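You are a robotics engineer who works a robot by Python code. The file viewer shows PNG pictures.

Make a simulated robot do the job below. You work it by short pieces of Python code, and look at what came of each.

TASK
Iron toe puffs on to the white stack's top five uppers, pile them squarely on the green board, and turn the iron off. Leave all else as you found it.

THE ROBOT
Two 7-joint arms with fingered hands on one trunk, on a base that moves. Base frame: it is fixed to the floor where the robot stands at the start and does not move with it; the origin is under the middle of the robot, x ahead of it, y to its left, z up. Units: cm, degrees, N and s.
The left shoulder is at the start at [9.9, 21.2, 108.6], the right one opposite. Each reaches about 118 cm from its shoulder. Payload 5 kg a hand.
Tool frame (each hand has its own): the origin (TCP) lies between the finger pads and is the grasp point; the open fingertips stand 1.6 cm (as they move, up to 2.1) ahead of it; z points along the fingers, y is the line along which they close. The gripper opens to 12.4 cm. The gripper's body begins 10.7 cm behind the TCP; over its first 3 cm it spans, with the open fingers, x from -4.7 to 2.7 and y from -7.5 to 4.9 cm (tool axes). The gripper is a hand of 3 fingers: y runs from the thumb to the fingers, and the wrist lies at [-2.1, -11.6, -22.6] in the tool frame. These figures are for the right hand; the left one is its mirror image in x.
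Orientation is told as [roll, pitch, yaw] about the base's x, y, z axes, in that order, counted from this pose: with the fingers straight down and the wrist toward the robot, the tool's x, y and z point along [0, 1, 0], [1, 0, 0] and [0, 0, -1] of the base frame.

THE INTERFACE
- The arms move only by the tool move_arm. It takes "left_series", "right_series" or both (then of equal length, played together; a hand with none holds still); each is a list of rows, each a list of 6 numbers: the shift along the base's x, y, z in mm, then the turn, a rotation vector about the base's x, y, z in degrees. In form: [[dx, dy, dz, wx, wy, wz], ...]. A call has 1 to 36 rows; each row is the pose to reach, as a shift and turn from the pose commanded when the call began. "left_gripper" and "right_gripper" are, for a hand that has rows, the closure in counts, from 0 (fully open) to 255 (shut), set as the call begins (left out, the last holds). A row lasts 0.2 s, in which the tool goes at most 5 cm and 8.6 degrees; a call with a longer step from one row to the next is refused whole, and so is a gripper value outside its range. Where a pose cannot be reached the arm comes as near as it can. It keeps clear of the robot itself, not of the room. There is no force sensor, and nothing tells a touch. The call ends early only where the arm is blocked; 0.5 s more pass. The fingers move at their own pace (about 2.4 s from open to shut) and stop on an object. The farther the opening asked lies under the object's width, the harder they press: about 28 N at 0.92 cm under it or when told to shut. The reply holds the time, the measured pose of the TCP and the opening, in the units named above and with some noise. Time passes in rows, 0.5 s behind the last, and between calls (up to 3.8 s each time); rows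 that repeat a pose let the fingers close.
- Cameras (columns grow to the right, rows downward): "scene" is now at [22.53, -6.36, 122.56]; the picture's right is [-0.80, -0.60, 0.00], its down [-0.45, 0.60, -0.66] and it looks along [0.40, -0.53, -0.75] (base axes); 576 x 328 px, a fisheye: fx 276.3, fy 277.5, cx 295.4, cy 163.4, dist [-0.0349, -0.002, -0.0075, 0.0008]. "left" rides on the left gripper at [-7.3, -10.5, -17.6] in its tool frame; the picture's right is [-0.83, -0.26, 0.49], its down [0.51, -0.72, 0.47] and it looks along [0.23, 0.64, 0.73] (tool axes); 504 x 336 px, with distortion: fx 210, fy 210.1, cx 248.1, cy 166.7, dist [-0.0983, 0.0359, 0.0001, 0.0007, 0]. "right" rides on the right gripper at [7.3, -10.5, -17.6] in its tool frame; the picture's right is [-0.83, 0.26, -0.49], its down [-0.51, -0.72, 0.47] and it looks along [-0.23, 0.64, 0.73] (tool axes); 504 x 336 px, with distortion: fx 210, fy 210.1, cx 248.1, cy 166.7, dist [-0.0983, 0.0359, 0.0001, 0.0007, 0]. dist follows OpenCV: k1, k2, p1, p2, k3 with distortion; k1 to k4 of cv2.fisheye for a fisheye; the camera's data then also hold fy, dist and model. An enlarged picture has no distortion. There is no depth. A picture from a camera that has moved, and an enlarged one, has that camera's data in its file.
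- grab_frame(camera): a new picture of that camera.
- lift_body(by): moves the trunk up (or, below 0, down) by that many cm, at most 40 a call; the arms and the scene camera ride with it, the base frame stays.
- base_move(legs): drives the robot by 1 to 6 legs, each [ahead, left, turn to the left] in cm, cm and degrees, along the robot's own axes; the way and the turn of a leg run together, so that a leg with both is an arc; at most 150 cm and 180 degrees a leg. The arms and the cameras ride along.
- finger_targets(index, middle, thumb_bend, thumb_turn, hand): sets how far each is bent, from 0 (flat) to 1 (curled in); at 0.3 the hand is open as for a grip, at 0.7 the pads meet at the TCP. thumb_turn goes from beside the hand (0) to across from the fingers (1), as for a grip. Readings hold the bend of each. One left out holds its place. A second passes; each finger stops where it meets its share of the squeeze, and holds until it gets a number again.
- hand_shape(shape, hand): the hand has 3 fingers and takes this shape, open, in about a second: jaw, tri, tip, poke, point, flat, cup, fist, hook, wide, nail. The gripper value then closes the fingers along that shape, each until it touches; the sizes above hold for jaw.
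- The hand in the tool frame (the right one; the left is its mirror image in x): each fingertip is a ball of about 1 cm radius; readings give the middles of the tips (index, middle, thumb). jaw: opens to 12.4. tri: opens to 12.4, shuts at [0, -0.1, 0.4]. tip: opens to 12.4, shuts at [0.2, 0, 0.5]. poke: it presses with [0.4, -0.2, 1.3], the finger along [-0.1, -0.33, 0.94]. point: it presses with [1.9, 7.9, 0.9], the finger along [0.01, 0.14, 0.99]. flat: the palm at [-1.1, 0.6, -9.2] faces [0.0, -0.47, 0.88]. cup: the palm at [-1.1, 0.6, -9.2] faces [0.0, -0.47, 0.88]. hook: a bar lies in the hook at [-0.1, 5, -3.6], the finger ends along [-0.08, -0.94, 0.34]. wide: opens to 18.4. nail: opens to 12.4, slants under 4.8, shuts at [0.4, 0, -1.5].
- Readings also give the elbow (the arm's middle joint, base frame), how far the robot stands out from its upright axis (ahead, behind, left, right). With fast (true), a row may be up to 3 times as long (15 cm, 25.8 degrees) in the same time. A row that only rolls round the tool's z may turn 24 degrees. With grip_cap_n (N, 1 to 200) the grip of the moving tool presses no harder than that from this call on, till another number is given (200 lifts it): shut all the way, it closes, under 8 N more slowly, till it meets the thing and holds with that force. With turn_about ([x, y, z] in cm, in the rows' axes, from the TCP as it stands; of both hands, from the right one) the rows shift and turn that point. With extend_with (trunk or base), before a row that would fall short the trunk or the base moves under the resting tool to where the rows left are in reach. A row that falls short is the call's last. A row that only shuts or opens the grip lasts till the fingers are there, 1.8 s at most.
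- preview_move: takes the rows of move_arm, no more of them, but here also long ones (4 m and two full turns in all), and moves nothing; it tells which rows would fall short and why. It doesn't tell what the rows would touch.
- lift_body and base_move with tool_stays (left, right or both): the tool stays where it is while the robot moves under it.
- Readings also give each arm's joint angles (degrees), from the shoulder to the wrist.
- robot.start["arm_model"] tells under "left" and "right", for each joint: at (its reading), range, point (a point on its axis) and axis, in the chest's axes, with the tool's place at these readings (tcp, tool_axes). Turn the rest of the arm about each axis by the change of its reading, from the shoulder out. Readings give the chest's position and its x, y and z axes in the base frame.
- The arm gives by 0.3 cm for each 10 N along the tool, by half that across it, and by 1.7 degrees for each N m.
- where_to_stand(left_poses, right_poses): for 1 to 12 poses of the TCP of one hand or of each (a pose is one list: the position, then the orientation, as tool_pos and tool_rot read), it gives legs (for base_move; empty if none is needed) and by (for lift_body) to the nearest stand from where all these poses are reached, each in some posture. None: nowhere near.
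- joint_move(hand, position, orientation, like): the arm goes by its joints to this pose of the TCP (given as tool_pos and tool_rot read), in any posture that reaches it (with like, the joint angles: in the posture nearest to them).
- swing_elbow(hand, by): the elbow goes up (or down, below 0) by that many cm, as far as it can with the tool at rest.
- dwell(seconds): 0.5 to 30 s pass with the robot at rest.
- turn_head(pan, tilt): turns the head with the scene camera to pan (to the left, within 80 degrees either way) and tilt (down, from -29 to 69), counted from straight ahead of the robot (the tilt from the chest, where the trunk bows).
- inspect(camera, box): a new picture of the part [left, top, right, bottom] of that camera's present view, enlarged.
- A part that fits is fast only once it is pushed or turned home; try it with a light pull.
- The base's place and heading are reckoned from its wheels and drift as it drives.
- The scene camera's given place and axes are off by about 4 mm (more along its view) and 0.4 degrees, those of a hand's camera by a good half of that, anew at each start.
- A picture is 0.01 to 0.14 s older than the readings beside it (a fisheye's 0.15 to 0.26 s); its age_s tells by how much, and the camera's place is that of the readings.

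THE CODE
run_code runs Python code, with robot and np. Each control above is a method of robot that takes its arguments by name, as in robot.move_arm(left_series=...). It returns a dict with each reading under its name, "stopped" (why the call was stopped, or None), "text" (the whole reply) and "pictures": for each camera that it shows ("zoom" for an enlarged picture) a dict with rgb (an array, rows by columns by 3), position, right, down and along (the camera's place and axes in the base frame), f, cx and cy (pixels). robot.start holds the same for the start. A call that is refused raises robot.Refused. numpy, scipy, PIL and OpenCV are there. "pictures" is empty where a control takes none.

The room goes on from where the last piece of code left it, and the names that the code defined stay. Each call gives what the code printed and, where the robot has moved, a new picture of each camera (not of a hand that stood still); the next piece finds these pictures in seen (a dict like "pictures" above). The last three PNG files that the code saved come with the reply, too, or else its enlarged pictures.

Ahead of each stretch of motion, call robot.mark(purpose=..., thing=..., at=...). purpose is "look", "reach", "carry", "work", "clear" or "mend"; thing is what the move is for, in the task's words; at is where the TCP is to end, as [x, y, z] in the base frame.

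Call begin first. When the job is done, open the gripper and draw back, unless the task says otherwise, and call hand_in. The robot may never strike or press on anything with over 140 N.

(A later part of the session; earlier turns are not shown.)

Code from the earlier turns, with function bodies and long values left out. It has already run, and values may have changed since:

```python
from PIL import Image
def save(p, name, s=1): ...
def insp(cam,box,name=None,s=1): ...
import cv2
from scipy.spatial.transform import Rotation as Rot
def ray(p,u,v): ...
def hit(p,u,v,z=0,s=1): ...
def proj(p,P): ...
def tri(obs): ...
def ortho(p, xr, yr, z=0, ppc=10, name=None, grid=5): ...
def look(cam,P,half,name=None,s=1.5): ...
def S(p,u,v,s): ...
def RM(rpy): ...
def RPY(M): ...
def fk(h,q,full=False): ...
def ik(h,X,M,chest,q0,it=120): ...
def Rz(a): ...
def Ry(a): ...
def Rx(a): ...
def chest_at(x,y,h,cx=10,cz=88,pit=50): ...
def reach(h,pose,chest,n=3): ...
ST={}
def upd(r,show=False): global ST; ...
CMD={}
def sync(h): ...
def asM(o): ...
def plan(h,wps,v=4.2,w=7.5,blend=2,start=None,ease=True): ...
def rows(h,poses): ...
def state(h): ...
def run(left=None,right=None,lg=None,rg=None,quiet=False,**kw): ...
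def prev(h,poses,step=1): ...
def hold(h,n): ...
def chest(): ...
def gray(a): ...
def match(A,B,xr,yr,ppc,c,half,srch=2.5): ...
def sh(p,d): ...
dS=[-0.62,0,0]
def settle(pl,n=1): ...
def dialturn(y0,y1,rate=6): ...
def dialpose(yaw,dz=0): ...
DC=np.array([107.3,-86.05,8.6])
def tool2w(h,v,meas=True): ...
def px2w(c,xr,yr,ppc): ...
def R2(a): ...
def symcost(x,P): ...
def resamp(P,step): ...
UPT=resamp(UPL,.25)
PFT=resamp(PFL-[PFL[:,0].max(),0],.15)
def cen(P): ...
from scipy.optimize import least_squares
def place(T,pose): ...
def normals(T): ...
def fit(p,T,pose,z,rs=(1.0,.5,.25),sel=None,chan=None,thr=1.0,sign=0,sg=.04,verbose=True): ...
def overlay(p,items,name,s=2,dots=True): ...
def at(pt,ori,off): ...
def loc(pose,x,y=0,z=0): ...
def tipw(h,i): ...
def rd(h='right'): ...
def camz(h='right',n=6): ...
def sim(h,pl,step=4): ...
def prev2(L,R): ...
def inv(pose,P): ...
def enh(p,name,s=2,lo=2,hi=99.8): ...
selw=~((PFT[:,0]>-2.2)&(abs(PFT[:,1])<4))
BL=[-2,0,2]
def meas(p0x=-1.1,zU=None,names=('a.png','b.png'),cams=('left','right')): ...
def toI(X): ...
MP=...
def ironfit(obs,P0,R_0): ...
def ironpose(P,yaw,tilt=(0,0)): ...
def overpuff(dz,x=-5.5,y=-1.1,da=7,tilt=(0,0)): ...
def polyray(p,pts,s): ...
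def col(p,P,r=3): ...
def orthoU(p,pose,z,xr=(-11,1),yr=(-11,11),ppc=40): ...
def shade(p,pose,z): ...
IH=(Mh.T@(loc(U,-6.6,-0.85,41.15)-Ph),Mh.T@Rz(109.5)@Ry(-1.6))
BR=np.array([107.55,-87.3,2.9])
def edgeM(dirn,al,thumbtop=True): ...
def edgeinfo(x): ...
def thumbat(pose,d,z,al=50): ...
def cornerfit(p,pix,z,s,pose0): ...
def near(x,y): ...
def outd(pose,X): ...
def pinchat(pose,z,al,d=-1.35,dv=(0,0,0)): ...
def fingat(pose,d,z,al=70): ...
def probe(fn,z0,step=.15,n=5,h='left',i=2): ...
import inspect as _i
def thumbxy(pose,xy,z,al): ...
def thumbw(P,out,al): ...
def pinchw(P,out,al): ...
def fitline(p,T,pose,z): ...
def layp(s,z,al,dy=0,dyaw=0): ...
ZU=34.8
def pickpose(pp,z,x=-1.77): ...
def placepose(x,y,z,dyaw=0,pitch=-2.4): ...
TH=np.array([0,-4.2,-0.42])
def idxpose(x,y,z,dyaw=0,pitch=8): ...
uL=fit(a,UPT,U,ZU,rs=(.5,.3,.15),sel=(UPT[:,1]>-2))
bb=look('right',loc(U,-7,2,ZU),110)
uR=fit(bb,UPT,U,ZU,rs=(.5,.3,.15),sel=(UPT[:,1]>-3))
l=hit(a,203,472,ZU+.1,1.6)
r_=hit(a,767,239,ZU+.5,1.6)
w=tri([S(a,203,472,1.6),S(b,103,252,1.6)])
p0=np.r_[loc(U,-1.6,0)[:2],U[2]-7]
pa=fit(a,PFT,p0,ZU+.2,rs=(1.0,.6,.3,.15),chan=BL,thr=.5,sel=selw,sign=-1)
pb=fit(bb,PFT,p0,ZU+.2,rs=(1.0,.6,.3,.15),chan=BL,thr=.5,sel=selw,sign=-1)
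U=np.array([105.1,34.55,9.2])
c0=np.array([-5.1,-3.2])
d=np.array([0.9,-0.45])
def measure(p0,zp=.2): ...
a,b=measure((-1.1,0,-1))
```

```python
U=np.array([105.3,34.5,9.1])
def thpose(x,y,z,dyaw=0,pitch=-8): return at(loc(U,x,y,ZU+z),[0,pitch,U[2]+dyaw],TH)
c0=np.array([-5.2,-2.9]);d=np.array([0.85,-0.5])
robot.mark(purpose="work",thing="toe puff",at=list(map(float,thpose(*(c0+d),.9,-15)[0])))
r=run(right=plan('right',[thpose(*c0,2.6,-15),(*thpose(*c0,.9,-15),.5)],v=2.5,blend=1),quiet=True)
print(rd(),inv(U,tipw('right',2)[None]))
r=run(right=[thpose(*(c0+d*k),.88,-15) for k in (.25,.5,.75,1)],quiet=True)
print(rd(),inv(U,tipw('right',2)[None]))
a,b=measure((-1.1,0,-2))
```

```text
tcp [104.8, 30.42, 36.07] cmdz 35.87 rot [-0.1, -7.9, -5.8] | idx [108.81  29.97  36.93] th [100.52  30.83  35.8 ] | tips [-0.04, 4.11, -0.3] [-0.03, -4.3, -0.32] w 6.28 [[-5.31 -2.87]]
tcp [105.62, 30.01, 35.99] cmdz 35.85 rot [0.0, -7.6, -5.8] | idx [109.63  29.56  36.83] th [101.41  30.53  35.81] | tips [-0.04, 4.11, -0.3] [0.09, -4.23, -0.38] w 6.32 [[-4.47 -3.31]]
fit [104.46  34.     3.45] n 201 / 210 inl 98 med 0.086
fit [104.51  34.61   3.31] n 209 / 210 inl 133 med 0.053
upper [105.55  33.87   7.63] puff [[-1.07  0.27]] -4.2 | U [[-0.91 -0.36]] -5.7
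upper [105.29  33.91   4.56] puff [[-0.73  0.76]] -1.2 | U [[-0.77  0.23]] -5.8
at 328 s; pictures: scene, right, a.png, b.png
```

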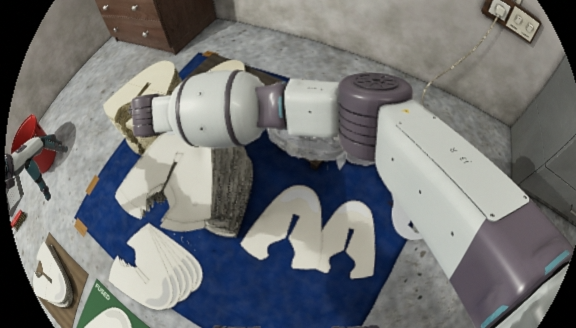

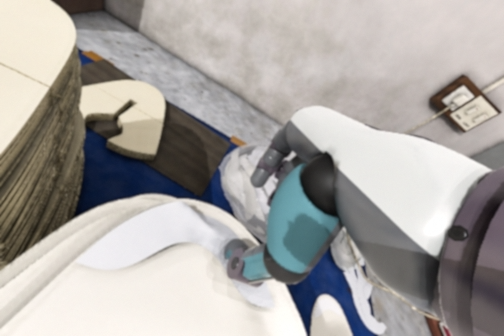

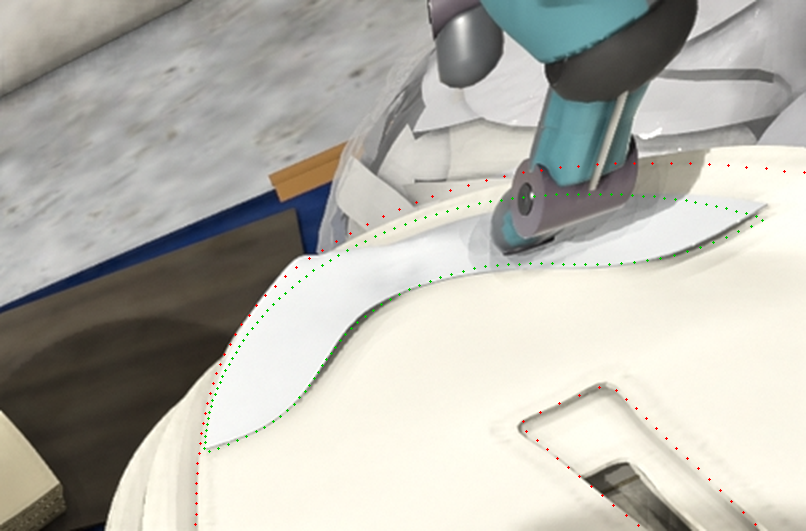

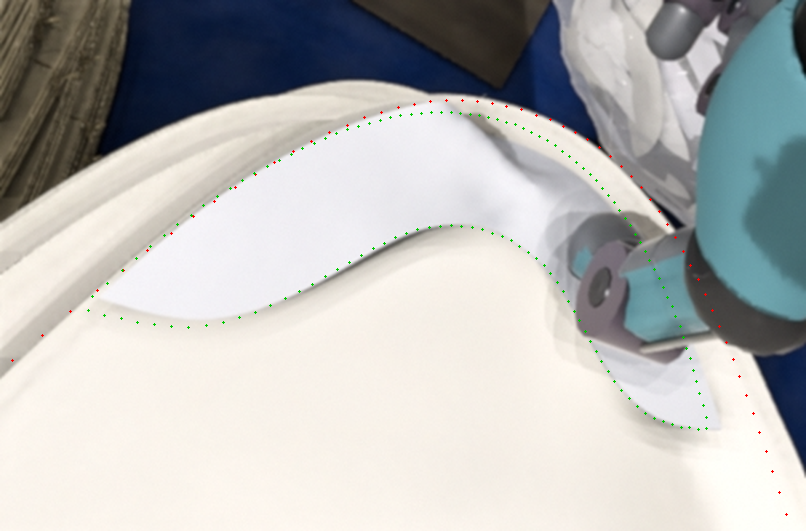

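```python
robot.mark(purpose="clear",thing="toe puff",at=list(map(float,thpose(-1,-3,7,-15)[0])))
r=run(right=plan('right',[thpose(*(c0+d),2.2,-15),thpose(-2,-5,7,-15,-4)],v=1.8,blend=1),quiet=True)
U=np.array([105.6,34.0,8.0])
a,b=measure((-1.1,0,-3))
```

```text
fit [104.63  34.03   5.39] n 180 / 210 inl 136 med 0.016
fit [104.7   34.19   4.27] n 207 / 210 inl 138 med 0.03
upper [105.3   34.16   8.67] puff [[-0.69 -0.03]] -3.3 | U [[-0.96  0.17]] -2.6
upper [105.33  34.53   9.14] puff [[-0.68 -0.24]] -4.9 | U [[-0.86  0.31]] -3.7
at 330 s; pictures: scene, right, a.png, b.png
```

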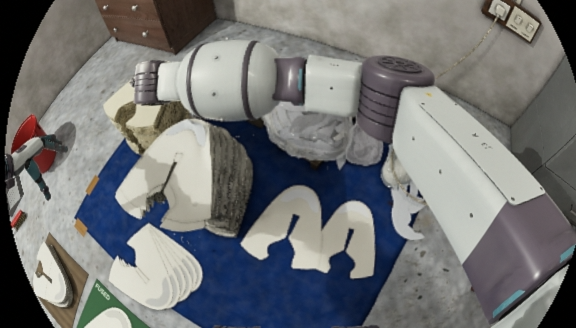

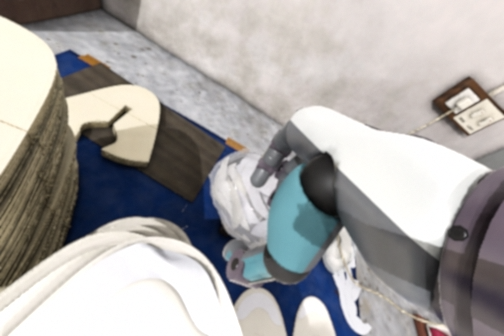

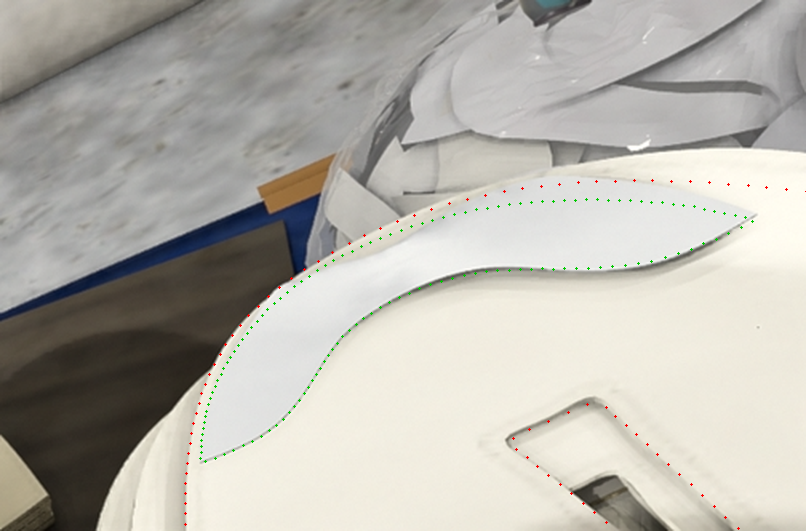

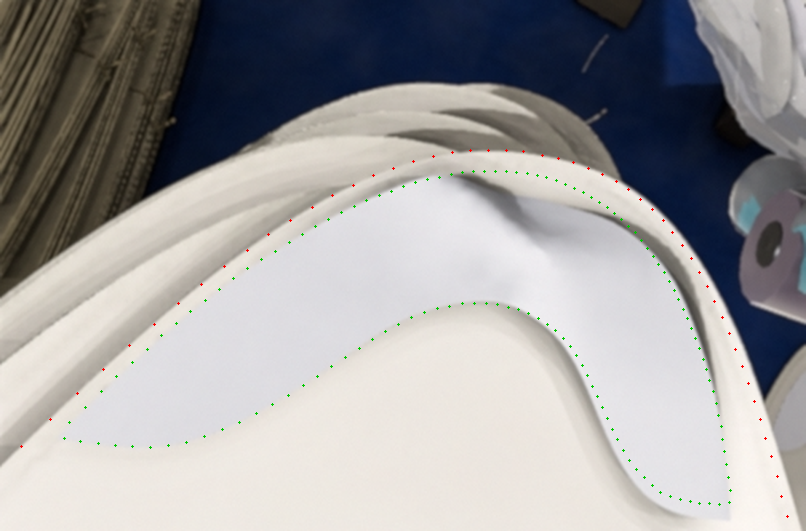

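```python
U=np.array([105.32,34.4,8.9])
print(BR,IH,DC,MP)
g=ironpose(BR,168.5);print(g[0],RPY(g[1]))
hov=(np.array([108.05,-87.5,21.]),RM([0,0,80]))
robot.mark(purpose="reach",thing="iron",at=[108.05,-87.5,11.5])
r=upd(robot.hand_shape(shape='jaw',hand='right'))
pl=plan('right',[([108,10,44],[0,0,15]),([111,-45,35],[0,0,55]),([109,-78,25],[0,0,76]),(*hov,3)],v=4.7)
r=run(right=pl,rg=80,grip_cap_n=40)
a=look('scene',[107.6,-87.4,8],26,'a.png',1.2)
b=look('right',[107.6,-87.4,8],90,'b.png',1.3)
```

```text
[107.55 -87.3    2.9 ] (array([ 1.07, -1.15,  7.39]), array([[ 1.  , -0.07, -0.07],
       [-0.06, -1.  ,  0.07],
       [-0.07, -0.07, -1.  ]])) [107.3  -86.05   8.6 ] {'tip': array([13.13, -0.05,  0.04]), 'd2o': array([1.56, 0.13, 5.52]), 'd2i': array([0.97, 0.13, 5.52]), 'd3f': array([0.21, 1.33, 5.52]), 'zero': array([-1.31, -0.09,  5.52]), 'rearFar': array([-6.5 ,  4.36,  0.7 ]), 'rearNear': array([-6.1 , -5.08,  1.4 ]), 'ptr': array([ 3.16, -0.35,  4.96])}
[108.27 -86.84  10.41] [-3.8  -4.   74.91]
right t 338.9 pos [107.83, -87.3, 21.17] rot [0.1, 0.2, 79.9] | cmd [108.05 -87.5   21.  ] [ 0.  0. 80.] | w 8.38 tips [[0.74, 5.19, 0.44], [-1.65, 5.29, 0.42], [0.02, -5.32, 0.26]] q [-61.9, 107.1, 8.0, 51.2, 39.4, 67.7, 21.0] elb [95.3, -74.3, 77.82]
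at 339 s; pictures: scene, right, a.png, b.png
```

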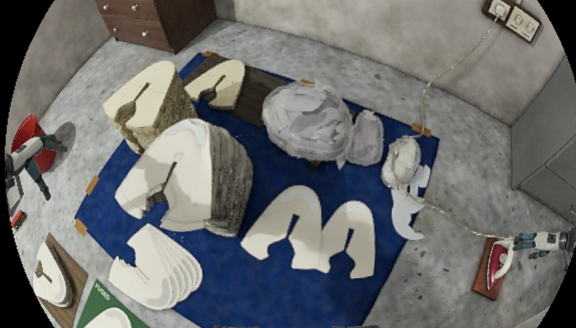

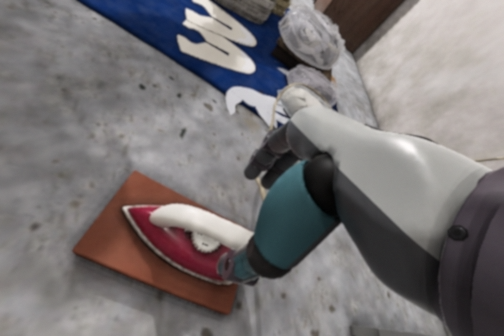

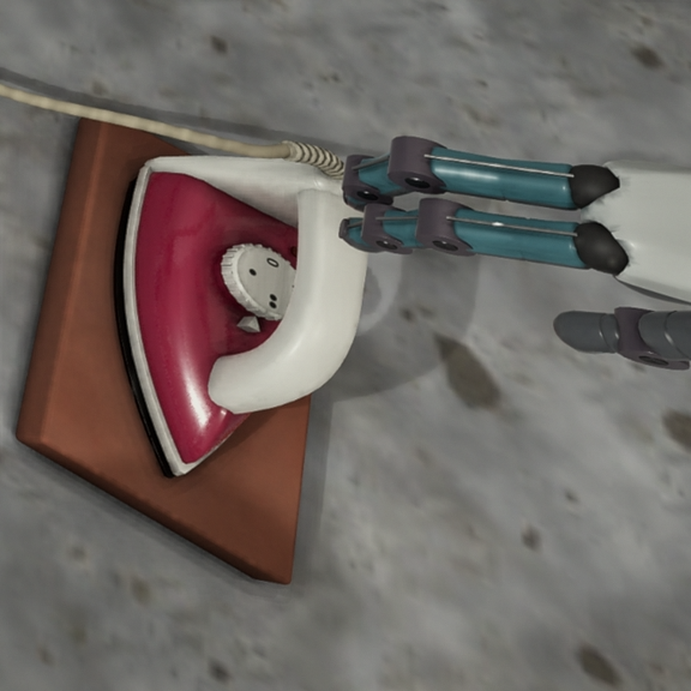

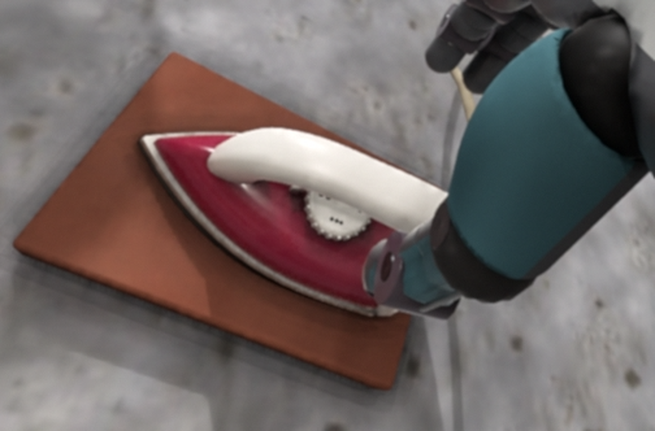

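```python
def ironpts(P,yaw,tilt=(0,0)):
    Ri=Rz(yaw)@Ry(tilt[1])@Rx(tilt[0]);return {k:np.array(P)+Ri@v for k,v in MP.items()}
def ironover(p,pts,name,s):
    im=np.array(Image.fromarray(p['rgb'].astype(np.uint8)).resize((int(p['rgb'].shape[1]*s),int(p['rgb'].shape[0]*s)),Image.LANCZOS))
    for k,v in pts.items():
        u,w=(proj(p,v)[0]+.5)*s-.5;cv2.circle(im,(int(round(u)),int(round(w))),2,(0,255,0),-1);cv2.putText(im,k,(int(u)+4,int(w)),0,.35,(0,120,255),1)
    Image.fromarray(im).save(name)
pts=ironpts(BR,168.5);ironover(sh(a,dS),pts,'a.png',1.2);ironover(b,pts,'b.png',1.3)
print('zero',hit(sh(a,dS),272,263,8.42,1.2),pts['zero']);print('tipS',hit(sh(a,dS),172,476,2.95,1.2),'tipR',hit(b,141,137,2.95,1.3),pts['tip'])
```

```text
zero [109.22 -87.1    8.42] [108.85 -87.47   8.42]
tipS [ 95.   -84.93   2.95] tipR [ 94.92 -84.81   2.95] [ 94.69 -84.63   2.94]
at 339 s; pictures: a.png, b.png
```

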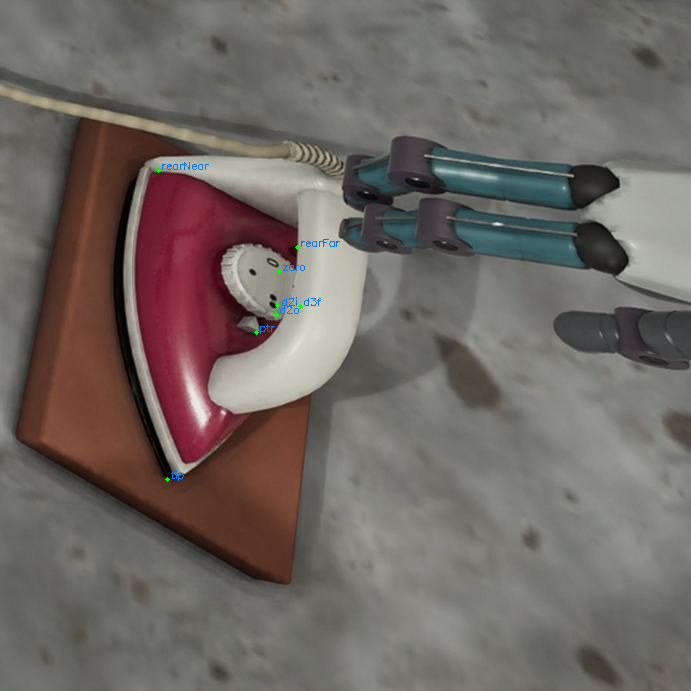

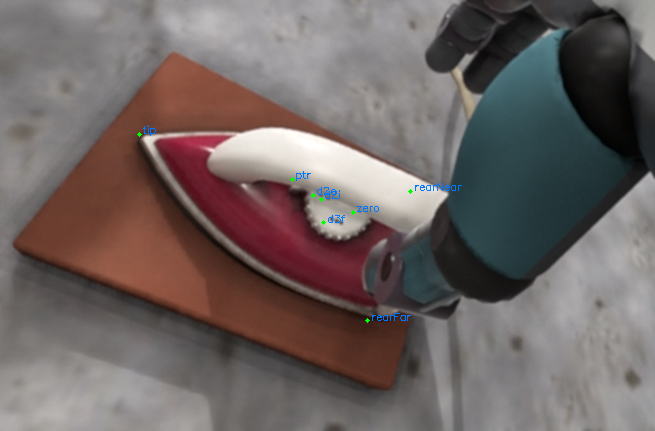

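```python
IR=np.array([107.95,-86.95,2.9]);IY=170.8
def grasppose(IR,IY,z=11.5): return (np.array([IR[0]+.45,IR[1]-.1,z]),RM([0,0,IY-90]))
g=grasppose(IR,IY)
r=run(right=plan('right',[grasppose(IR,IY,15),(*g,1.5)],v=3,blend=1),quiet=True)
r=run(right=[g]*3,rg=255,grip_cap_n=40)
robot.mark(purpose="carry",thing="iron",at=list(map(float,overpuff(0,-5.5,-2,6)[0])))
r=run(right=plan('right',[(*grasppose(IR,IY,15),1.5),(g[0]+[0,2,14],g[1])],v=3,blend=1))
pts=None
P=np.array(ST['right_tool_pos']);M=RM(ST['right_tool_rot']);Ri=M@IH[1];Pi=P+M@IH[0]
pts={k:Pi+Ri@v for k,v in MP.items()}
a=look('scene',Pi+[0,0,5],30);b=look('right',Pi+[-3,0,3],110)
ironover(sh(a,dS),pts,'a.png',1.2);ironover(b,pts,'b.png',1.3)
```

```text
right t 343.7 pos [107.97, -87.41, 19.83] rot [0.1, 0.3, 79.9] | cmd [108.4  -87.05  11.5 ] [ 0.   0.  80.8] | w 0.02 tips [[0.68, 0.55, 0.49], [-1.46, 0.17, 0.36], [-0.14, -0.57, 0.16]] q [-66.5, 112.4, 1.4, 48.5, 51.5, 71.6, 17.8] elb [97.21, -72.28, 75.41]
right t 345.7 pos [108.04, -85.52, 33.98] rot [-0.1, 0.3, 80.4] | cmd [108.4  -85.05  25.5 ] [ 0.   0.  80.8] | w 0.02 tips [[1.03, 0.49, 0.48], [-1.46, 0.17, 0.36], [-0.02, -0.57, 0.2]] q [-22.3, 117.3, -41.1, 71.0, 52.5, 71.3, 12.3] elb [100.78, -69.5, 90.66]
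at 346 s; pictures: scene, right, a.png, b.png
```

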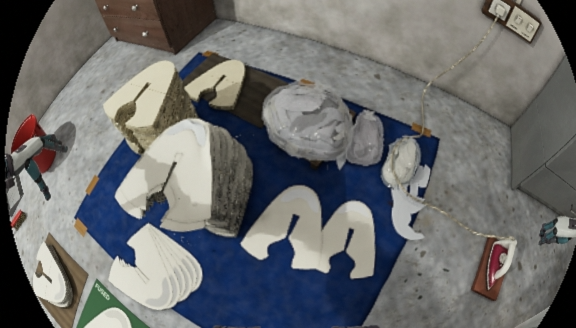

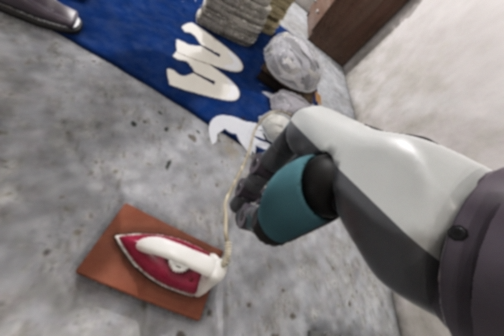

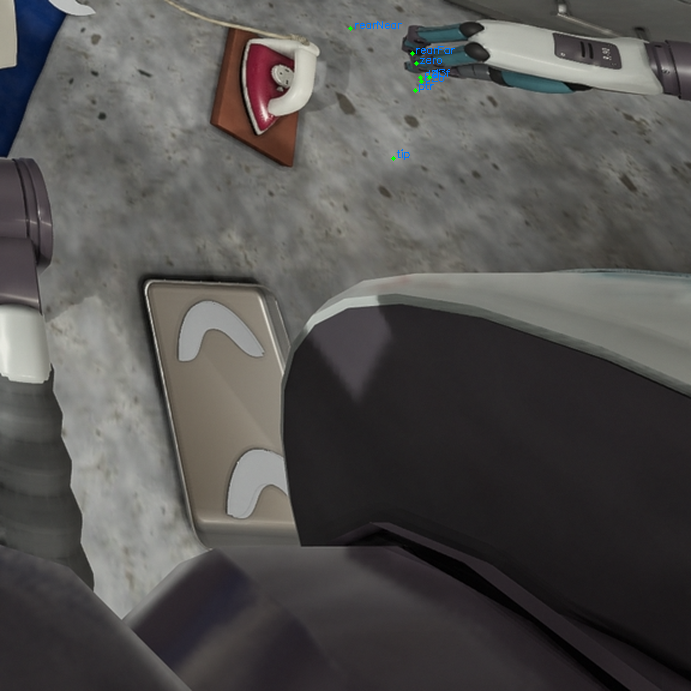

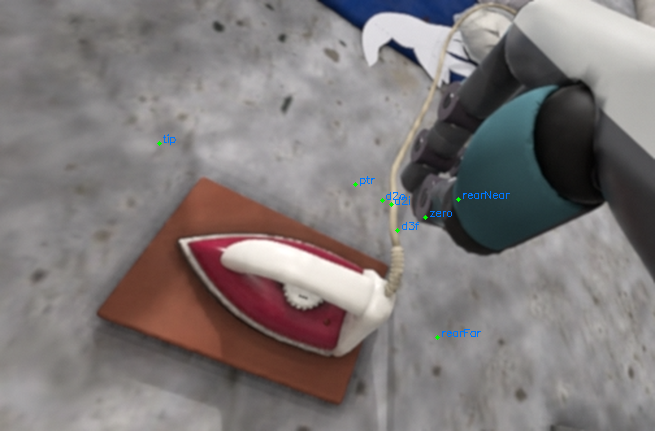

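```python
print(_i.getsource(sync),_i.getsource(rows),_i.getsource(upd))
_run=run
def run(left=None,right=None,**kw):
    r=_run(left=left,right=right,**kw)
    for h,pl in (('left',left),('right',right)):
        if pl:
            e=np.linalg.norm(np.array(ST[h+'_tool_pos'])-CMD[h][0])
            if e>1.3 or r.get('stopped'):
                print('!!! SHORT',h,round(e,2),r.get('stopped'));print(r['text'][:700]);sync(h);raise RuntimeError('short')
    return r
sync('right');state('right')
pl=plan('right',[grasppose(IR,IY,15),(*g,1.5)],v=3,blend=1)
prev('right',pl);sim('right',pl,2)
for j in robot.start['arm_model']['right']['joints'] if 'joints' in robot.start['arm_model']['right'] else []: print(j['range'])
print(robot.start['arm_model']['right'].keys())
```

```text
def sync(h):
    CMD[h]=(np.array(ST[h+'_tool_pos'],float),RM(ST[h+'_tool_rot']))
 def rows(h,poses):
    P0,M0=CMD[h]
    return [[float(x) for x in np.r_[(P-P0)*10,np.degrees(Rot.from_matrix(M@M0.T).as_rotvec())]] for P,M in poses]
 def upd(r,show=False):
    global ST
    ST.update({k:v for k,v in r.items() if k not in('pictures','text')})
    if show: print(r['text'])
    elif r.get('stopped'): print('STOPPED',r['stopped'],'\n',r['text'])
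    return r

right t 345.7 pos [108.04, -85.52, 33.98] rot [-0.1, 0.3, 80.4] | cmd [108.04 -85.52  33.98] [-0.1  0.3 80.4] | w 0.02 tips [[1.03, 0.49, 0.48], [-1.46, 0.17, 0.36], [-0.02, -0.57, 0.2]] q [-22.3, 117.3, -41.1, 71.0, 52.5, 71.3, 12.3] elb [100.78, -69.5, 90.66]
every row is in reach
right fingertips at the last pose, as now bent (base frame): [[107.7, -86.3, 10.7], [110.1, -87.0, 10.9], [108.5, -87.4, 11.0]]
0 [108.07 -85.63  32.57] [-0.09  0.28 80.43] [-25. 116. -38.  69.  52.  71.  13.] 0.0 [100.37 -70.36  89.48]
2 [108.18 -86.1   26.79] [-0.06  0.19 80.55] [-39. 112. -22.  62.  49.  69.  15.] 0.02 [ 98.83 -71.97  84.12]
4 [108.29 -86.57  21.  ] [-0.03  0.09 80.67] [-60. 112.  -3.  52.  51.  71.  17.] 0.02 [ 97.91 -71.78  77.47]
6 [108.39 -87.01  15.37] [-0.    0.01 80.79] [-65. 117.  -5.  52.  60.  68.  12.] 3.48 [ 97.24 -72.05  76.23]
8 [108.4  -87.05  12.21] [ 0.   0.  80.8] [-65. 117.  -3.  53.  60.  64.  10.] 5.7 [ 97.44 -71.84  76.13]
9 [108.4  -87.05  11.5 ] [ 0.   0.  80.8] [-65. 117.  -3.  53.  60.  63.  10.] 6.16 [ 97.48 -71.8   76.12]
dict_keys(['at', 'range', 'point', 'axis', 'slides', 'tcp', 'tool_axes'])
at 346 s; pictures: scene
```

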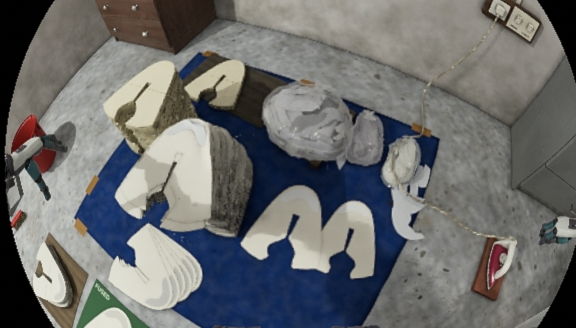

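```python
am=robot.start['arm_model']['right']; print(am['range'])
P0,M0=CMD['right']
q=np.array(ST['right_joint angles'])
for q1 in (-40,-20,0,20,40,60):
    for nm,(P,M) in (('now',(P0,M0)),('grasp',g)):
        best=None
        for q3 in (-100,-60,-30):
            q0=q.copy();q0[0]=q1;q0[2]=q3
            s=ik('right',P,M,chest(),q0)
            if s[1]<.1 and (best is None or abs(s[0][0]-q1)<abs(best[0][0]-q1)): best=s
        if best: print(q1,nm,best[0].round(0),best[2])
```

```text
[[-66.0, 170.0], [-23.0, 147.0], [-147.0, 147.0], [2.0, 144.0], [-164.0, 164.0], [-115.0, 115.0], [-172.0, 172.0]]
-40 now [-47. 131. -50.  71.  82.  90.   4.] [107.39 -60.9   82.03]
-20 now [-20. 116. -41.  71.  50.  70.  13.] [ 99.95 -70.6   91.08]
-20 grasp [ 46.  61. -29.  25. -43.  75.  44.] [ 84.25 -73.65  61.15]
0 now [-11. 111. -41.  71.  39.  66.  18.] [ 96.71 -73.43  92.2 ]
0 grasp [ 46.  60. -28.  25. -44.  75.  44.] [ 84.19 -73.62  61.07]
20 now [  4. 106. -44.  71.  27.  62.  25.] [ 92.7  -76.42  92.56]
20 grasp [ 47.  61. -32.  25. -41.  74.  43.] [ 84.42 -73.7   61.35]
40 now [ 19. 103. -51.  71.  16.  60.  31.] [ 89.39 -78.54  92.13]
40 grasp [ 50.  63. -48.  25. -27.  73.  41.] [ 85.46 -73.84  62.36]
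60 now [ 48. 100. -70.  71.   3.  58.  39.] [ 85.44 -80.69  90.86]
60 grasp [ 61.  65. -82.  25.  -1.  71.  35.] [ 87.76 -73.42  63.75]
at 346 s; pictures: none, as the robot has not moved
```

```python
robot.mark(purpose="mend",thing="iron",at=list(map(float,g[0])))
pl=plan('right',[grasppose(IR,IY,19),(*g,1.5)],v=2.2,blend=1)
rr=prev('right',pl)
assert 'every row is in reach' in rr['text']
r=run(right=pl,rg=80)
```

```text
every row is in reach
right fingertips at the last pose, as now bent (base frame): [[107.7, -86.3, 10.7], [110.1, -87.0, 10.9], [108.5, -87.4, 11.0]]
right t 350.5 pos [108.82, -87.06, 11.44] rot [-0.2, -0.1, 80.4] | cmd [108.4  -87.05  11.5 ] [ 0.   0.  80.8] | w 8.54 tips [[0.97, 5.21, 0.5], [-1.48, 5.17, 0.49], [0.0, -5.25, 0.38]] q [47.4, 60.8, -33.0, 23.9, -40.1, 74.5, 43.1] elb [84.77, -73.15, 61.23]
at 350 s; pictures: scene, right
```

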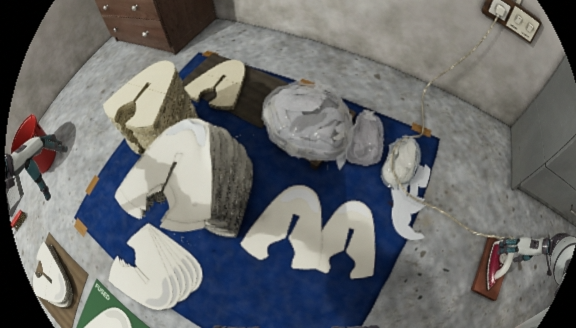

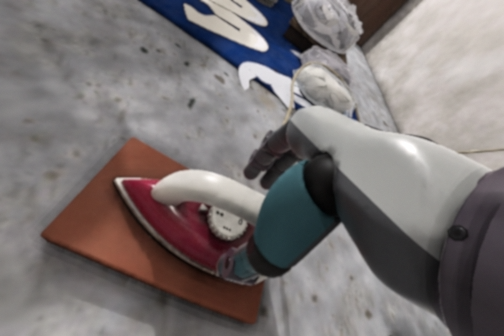

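```python
CMD['right']=(CMD['right'][0]+[0.35,0,-0.05],CMD['right'][1])
r=run(right=[g]*3,rg=255,grip_cap_n=40)
robot.mark(purpose="carry",thing="iron",at=list(map(float,overpuff(0,-5.5,-2,6)[0])))
pl=plan('right',[(*grasppose(IR,IY,15),1.5),(g[0]+[-0.5,6,15],g[1])],v=3,blend=1)
rr=prev('right',pl)
r=run(right=pl)
def ironnow():
    P=np.array(ST['right_tool_pos']);M=RM(ST['right_tool_rot']);Ri=M@IH[1];Pi=P+M@IH[0]
    return Pi,Ri,{k:Pi+Ri@v for k,v in MP.items()}
Pi,Ri,pts=ironnow()
a=look('scene',Pi+[0,0,5],30);b=look('right',Pi+[-3,0,3],110)
ironover(sh(a,dS),pts,'a.png',1.2);ironover(b,pts,'b.png',1.3)
```

```text
right t 351.6 pos [108.3, -86.99, 11.42] rot [-0.2, 0.0, 80.4] | cmd [108.4  -87.05  11.5 ] [ 0.   0.  80.8] | w 6.05 tips [[1.01, 3.69, 0.52], [-1.66, 3.73, 0.49], [0.03, -4.4, 0.51]] q [45.5, 61.5, -32.5, 26.0, -39.2, 73.5, 43.4] elb [84.36, -74.09, 61.71]
every row is in reach
right fingertips at the last pose, as now bent (base frame): [[107.5, -77.1, 25.8], [109.9, -77.6, 25.8], [107.1, -85.2, 25.9]]
right t 353.8 pos [107.79, -81.04, 26.09] rot [-0.3, 0.0, 80.4] | cmd [107.9  -81.05  26.5 ] [ 0.   0.  80.8] | w 0.28 tips [[0.77, 0.67, 0.54], [-1.59, 2.23, 0.52], [-0.01, -1.03, 0.44]] q [-1.1, 95.8, -26.2, 70.7, 10.2, 52.5, 33.4] elb [88.53, -79.6, 86.3]
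at 354 s; pictures: scene, right, a.png, b.png
```

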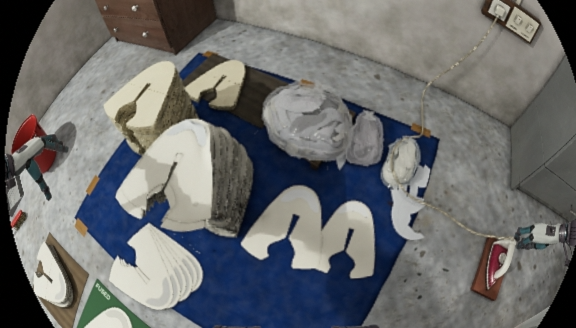

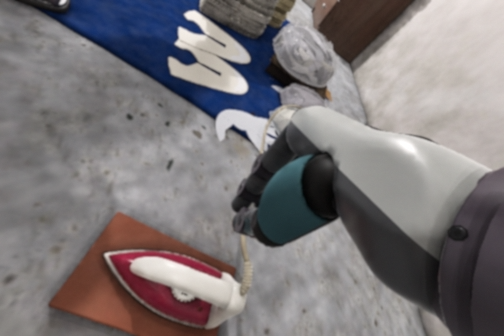

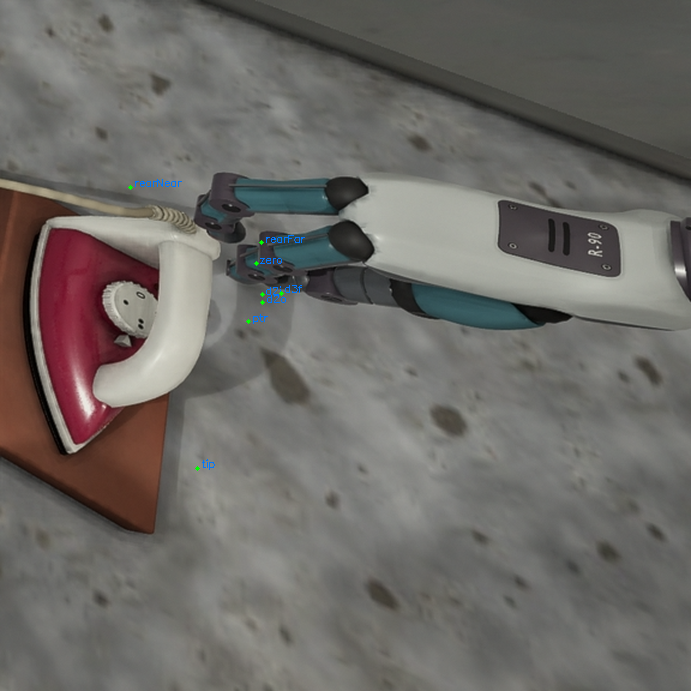

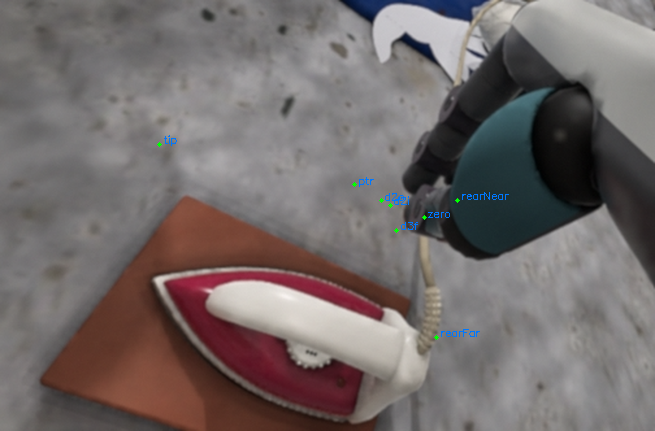

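```python
aa=sh(a,dS)
z=hit(aa,141,296,8.42,1.2);t=hit(aa,66,452,2.95,1.2);t2=hit(b,152,279,2.95,1.3);d3=hit(b,311,352,8.42,1.3);print(z,t,t2,d3)
v=t[:2]-z[:2];IY=np.degrees(np.arctan2(v[1],v[0]))%360;IR=np.r_[z[:2]+1.31*v/np.linalg.norm(v),2.9];print(IR,IY)
assert np.linalg.norm(IR-[107.95,-86.95,2.9])<2
g=grasppose(IR,IY)
robot.mark(purpose="mend",thing="iron",at=list(map(float,g[0])))
pl=plan('right',[(*grasppose(IR,IY,21),1.2),(*grasppose(IR,IY,16),1.5),(*g,1.5)],blend=1)
rr=prev('right',pl)
assert 'every row is in reach' in rr['text']
r=run(right=pl,rg=80)
```

```text
[109.16 -87.11   8.42] [ 95.11 -84.9    2.95] [ 94.86 -85.1    2.95] [107.84 -88.39   8.42]
[107.87 -86.91   2.9 ] 171.08190696262722
every row is in reach
right fingertips at the last pose, as now bent (base frame): [[107.5, -86.1, 10.8], [110.1, -85.0, 10.8], [108.0, -87.9, 10.9]]
right t 357.6 pos [108.18, -86.77, 11.33] rot [0.0, -0.3, 81.0] | cmd [108.32 -87.01  11.5 ] [ 0.    0.   81.08] | w 8.49 tips [[0.81, 5.16, 0.48], [-1.64, 5.22, 0.54], [-0.06, -5.29, 0.36]] q [45.7, 60.9, -30.9, 25.4, -41.2, 74.3, 43.3] elb [83.91, -73.98, 61.12]
at 358 s; pictures: scene, right
```

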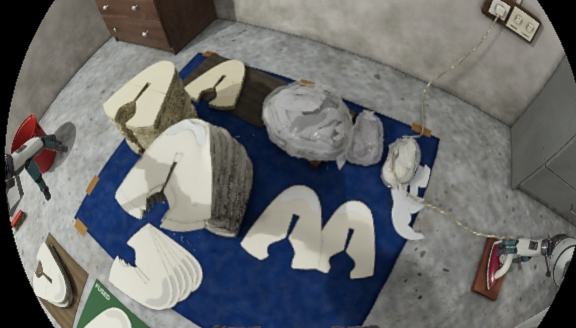

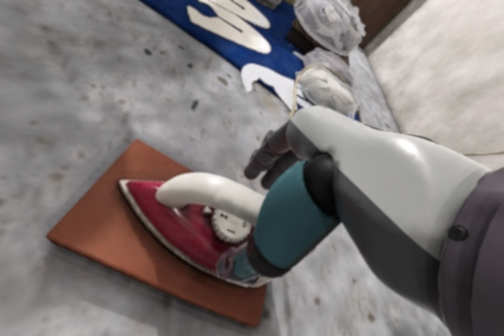

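```python
r=run(right=[g]*9,rg=255,grip_cap_n=40)
print(ST['right_bend'])
a=look('scene',[108,-87,11],26,'a.png',1.2)
```

```text
right t 362.9 pos [108.21, -86.83, 11.26] rot [0.1, -0.2, 81.1] | cmd [108.32 -87.01  11.5 ] [ 0.    0.   81.08] | w 0.48 tips [[0.39, 1.04, 0.45], [-1.49, 0.4, 0.21], [-0.11, -1.49, 0.32]] q [45.8, 60.8, -31.1, 25.3, -41.4, 74.2, 43.3] elb [83.9, -73.85, 61.31]
[0.69, 0.72, 0.66, 1.0]
at 363 s; pictures: scene, right, a.png
```

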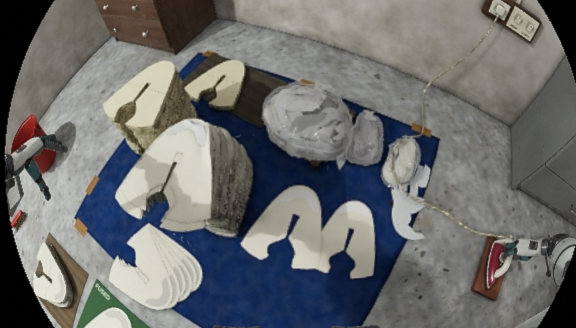

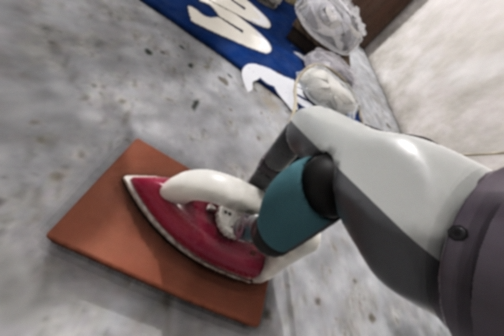

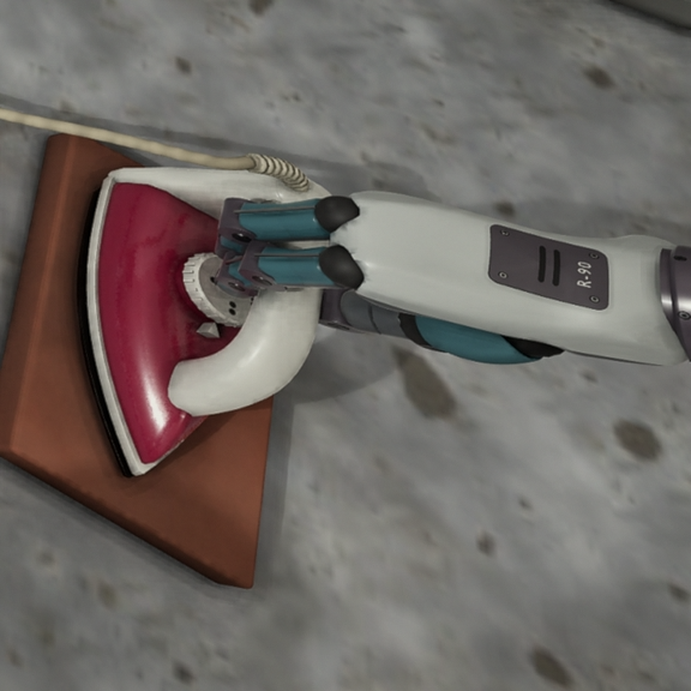

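```python
robot.mark(purpose="carry",thing="iron",at=list(map(float,overpuff(0,-5.5,-2,6)[0])))
pl=plan('right',[(*grasppose(IR,IY,15),1.5),(g[0]+[-0.5,8,17],g[1])],v=3,blend=1)
r=run(right=pl)
Pi,Ri,pts=ironnow()
a=look('scene',Pi+[0,0,5],30);b=look('right',Pi+[-3,0,3],110)
ironover(sh(a,dS),pts,'a.png',1.2);ironover(b,pts,'b.png',1.3)
```

```text
right t 365.9 pos [107.53, -78.96, 28.42] rot [0.1, -0.2, 81.1] | cmd [107.82 -79.01  28.5 ] [ 0.    0.   81.08] | w 0.57 tips [[0.54, 0.89, 0.48], [-1.49, 0.4, 0.21], [-0.05, -1.39, 0.17]] q [6.9, 101.1, -37.4, 77.0, 16.3, 50.8, 30.0] elb [90.63, -78.48, 89.84]
at 366 s; pictures: scene, right, a.png, b.png
```

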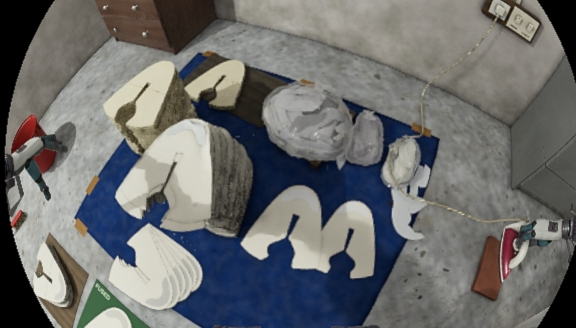

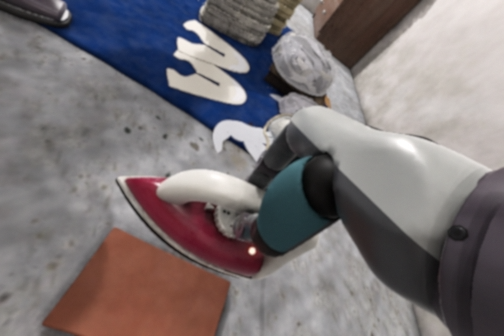

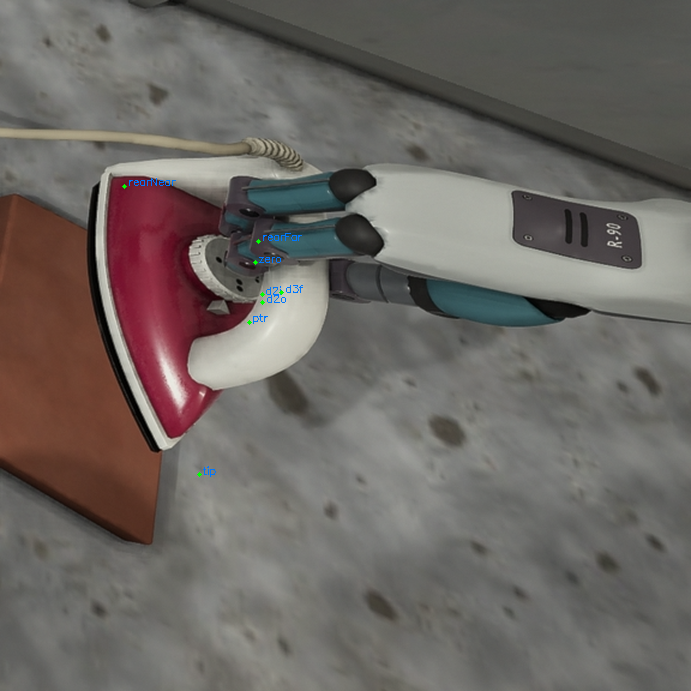

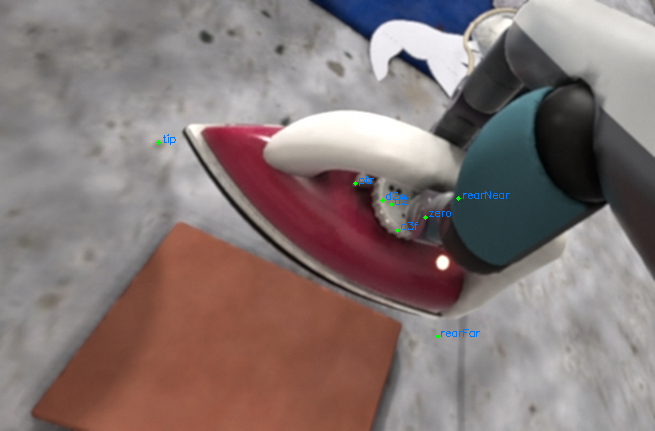

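```python
def fitiron(obs,IH0,wp=(1.0,0.15)):
    P=np.array(ST['right_tool_pos']);M=RM(ST['right_tool_rot'])
    def f(x):
        Ri=M@Rot.from_rotvec(np.radians(x[3:])).as_matrix()@IH0[1];Pi=P+M@(IH0[0]+x[:3]);res=[]
        for p,s,k,(u,v) in obs:
            X=Pi+Ri@MP[k];c=np.array(p['position']);uv=(proj(p,X)[0]+.5)*s-.5
            res+=list((uv-[u,v])/s/p['f']*np.linalg.norm(X-c)/0.15)
        return np.r_[res,x[:3]*wp[0],x[3:]*wp[1]]
    s=least_squares(f,np.zeros(6),loss='soft_l1');x=s.x;print('dx',x.round(2),'res',(s.fun[:-6]*.15).round(2))
    return (IH0[0]+x[:3],Rot.from_rotvec(np.radians(x[3:])).as_matrix()@IH0[1])
Mg=RM([0.1,-0.2,81.1]);IHN=(Mg.T@(IR-np.array([108.21,-86.83,11.26])),Mg.T@Rz(IY));print(IHN)
aa=sh(a,dS)
obs=[(aa,1.2,'tip',(160,452)),(aa,1.2,'d2o',(242,289)),(aa,1.2,'d2i',(242,281)),(aa,1.2,'ptr',(219,309)),(aa,1.2,'rearNear',(113,178)),(b,1.3,'tip',(183,131)),(b,1.3,'d3f',(404,219)),(b,1.3,'rearFar',(441,316))]
IH=fitiron(obs,IHN);print(IH)
Pi,Ri,pts=ironnow();ironover(aa,pts,'a.png',1.2);ironover(b,pts,'b.png',1.3)
o=overpuff(0,-5.5,-2,6);print(o[0],RPY(o[1]))
```

```text
(array([ 0.31, -0.16,  8.36]), array([[ 1.,  0.,  0.],
       [ 0., -1.,  0.],
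       [ 0., -0., -1.]]))
dx [ 0.26  0.34 -0.58 -0.45  1.99 -2.15] res [ 0.08  0.   -0.14  0.19 -0.17  0.2   0.71  0.01 -0.05 -0.85  0.25 -0.06 -0.06 -0.04  0.1   0.31]
(array([0.57, 0.19, 7.78]), array([[ 1.  , -0.04, -0.03],
       [-0.04, -1.  , -0.  ],
       [-0.03,  0.01, -1.  ]]))
[100.11  31.24  42.59] [-1.89  0.22 12.76]
at 366 s; pictures: a.png, b.png
```

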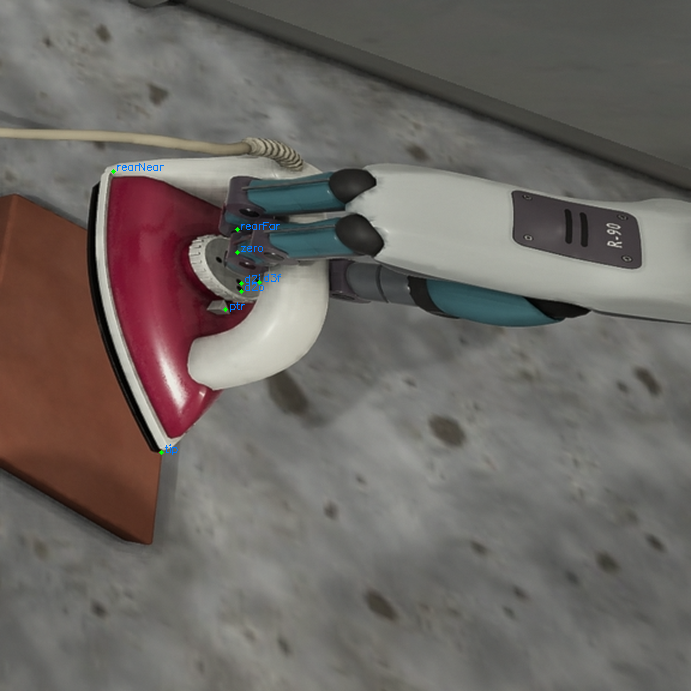

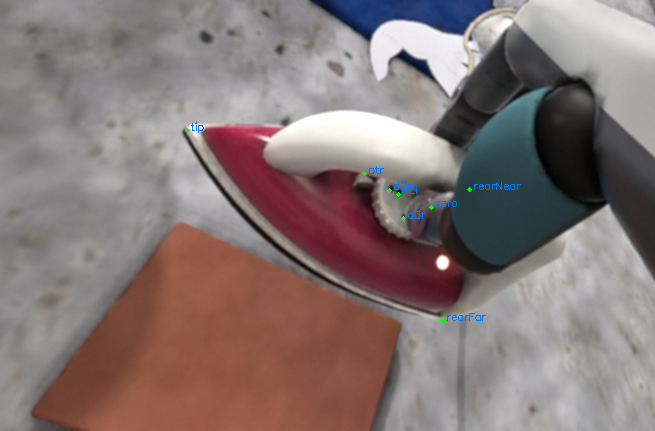

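```python
OP=dict(x=-5.1,y=-1.9,da=4.5)
wps=[ironpose([107,-66,36],163),ironpose([109,-38,48],146),ironpose([106,0,50],122),ironpose(loc(U,-5.1,-5,ZU+10),U[2]+97),(*overpuff(4,**OP),2)]
pl=plan('right',wps,v=4.2)
sim('right',pl,5)
rr=prev('right',pl+plan('right',[overpuff(-.4,**OP)],start=pl[-1]))
assert 'every row is in reach' in rr['text']
r=run(right=pl)
Pi,Ri,pts=ironnow()
a=look('left',loc(U,-5,0,ZU+3),60);b=look('right',Pi+Ri@[4,0,0],130)
ironover(a,pts,'a.png',1.5);ironover(b,pts,'b.png',1.3)
```

```text
0 [107.79 -78.28  29.37] [-0.11  0.02 80.5 ] [  8. 103. -40.  79.  19.  50.  29.] 0.0 [ 91.14 -77.78  91.06]
5 [107.36 -65.36  43.75] [-1.81  0.22 70.42] [ 27. 124. -56. 110.  42.  37.  23.] 0.0 [ 91.28 -71.47 108.26]
10 [108.59 -46.63  52.22] [-1.89  0.22 58.92] [ 40. 128. -43. 132.  60.   9.  25.] 0.01 [ 86.53 -71.08 113.22]
15 [108.2  -26.74  56.4 ] [-1.89  0.22 46.54] [ 51.  75. -10. 143.  56. -68.  32.] 0.15 [ 87.98 -77.83  73.18]
20 [106.5   -6.15  57.49] [-1.89  0.22 33.53] [  84.   35.  -42.  138.   31. -107.   49.] 0.0 [100.63 -50.44  55.65]
25 [103.48  14.06  55.18] [-1.89  0.22 21.77] [ 101.   14.  -65.  118.   22. -112.   72.] 0.0 [105.34 -30.01  59.56]
30 [100.77  29.62  50.06] [-1.89  0.22 12.7 ] [ 103.   -4.  -72.   93.   16. -110.   82.] 0.0 [100.34 -15.53  60.51]
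33 [100.48  31.4   46.59] [-1.89  0.22 11.26] [ 101.   -6.  -74.   88.   14. -107.   83.] 0.0 [ 98.87 -14.4   59.57]
every row is in reach
right fingertips at the last pose, as now bent (base frame): [[101.1, 32.3, 41.5], [101.0, 30.1, 41.8], [99.0, 31.2, 41.8]]
right t 373.8 pos [100.34, 31.52, 46.29] rot [-1.8, 0.2, 10.8] | cmd [100.48  31.4   46.59] [-1.89  0.22 11.26] | w 0.5 tips [[0.54, 0.89, 0.48], [-1.63, 0.5, 0.29], [-0.13, -1.32, 0.16]] q [114.8, -3.9, -88.2, 87.9, 31.7, -101.0, 98.0] elb [103.84, -13.93, 68.58]
at 374 s; pictures: scene, right, a.png, b.png
```

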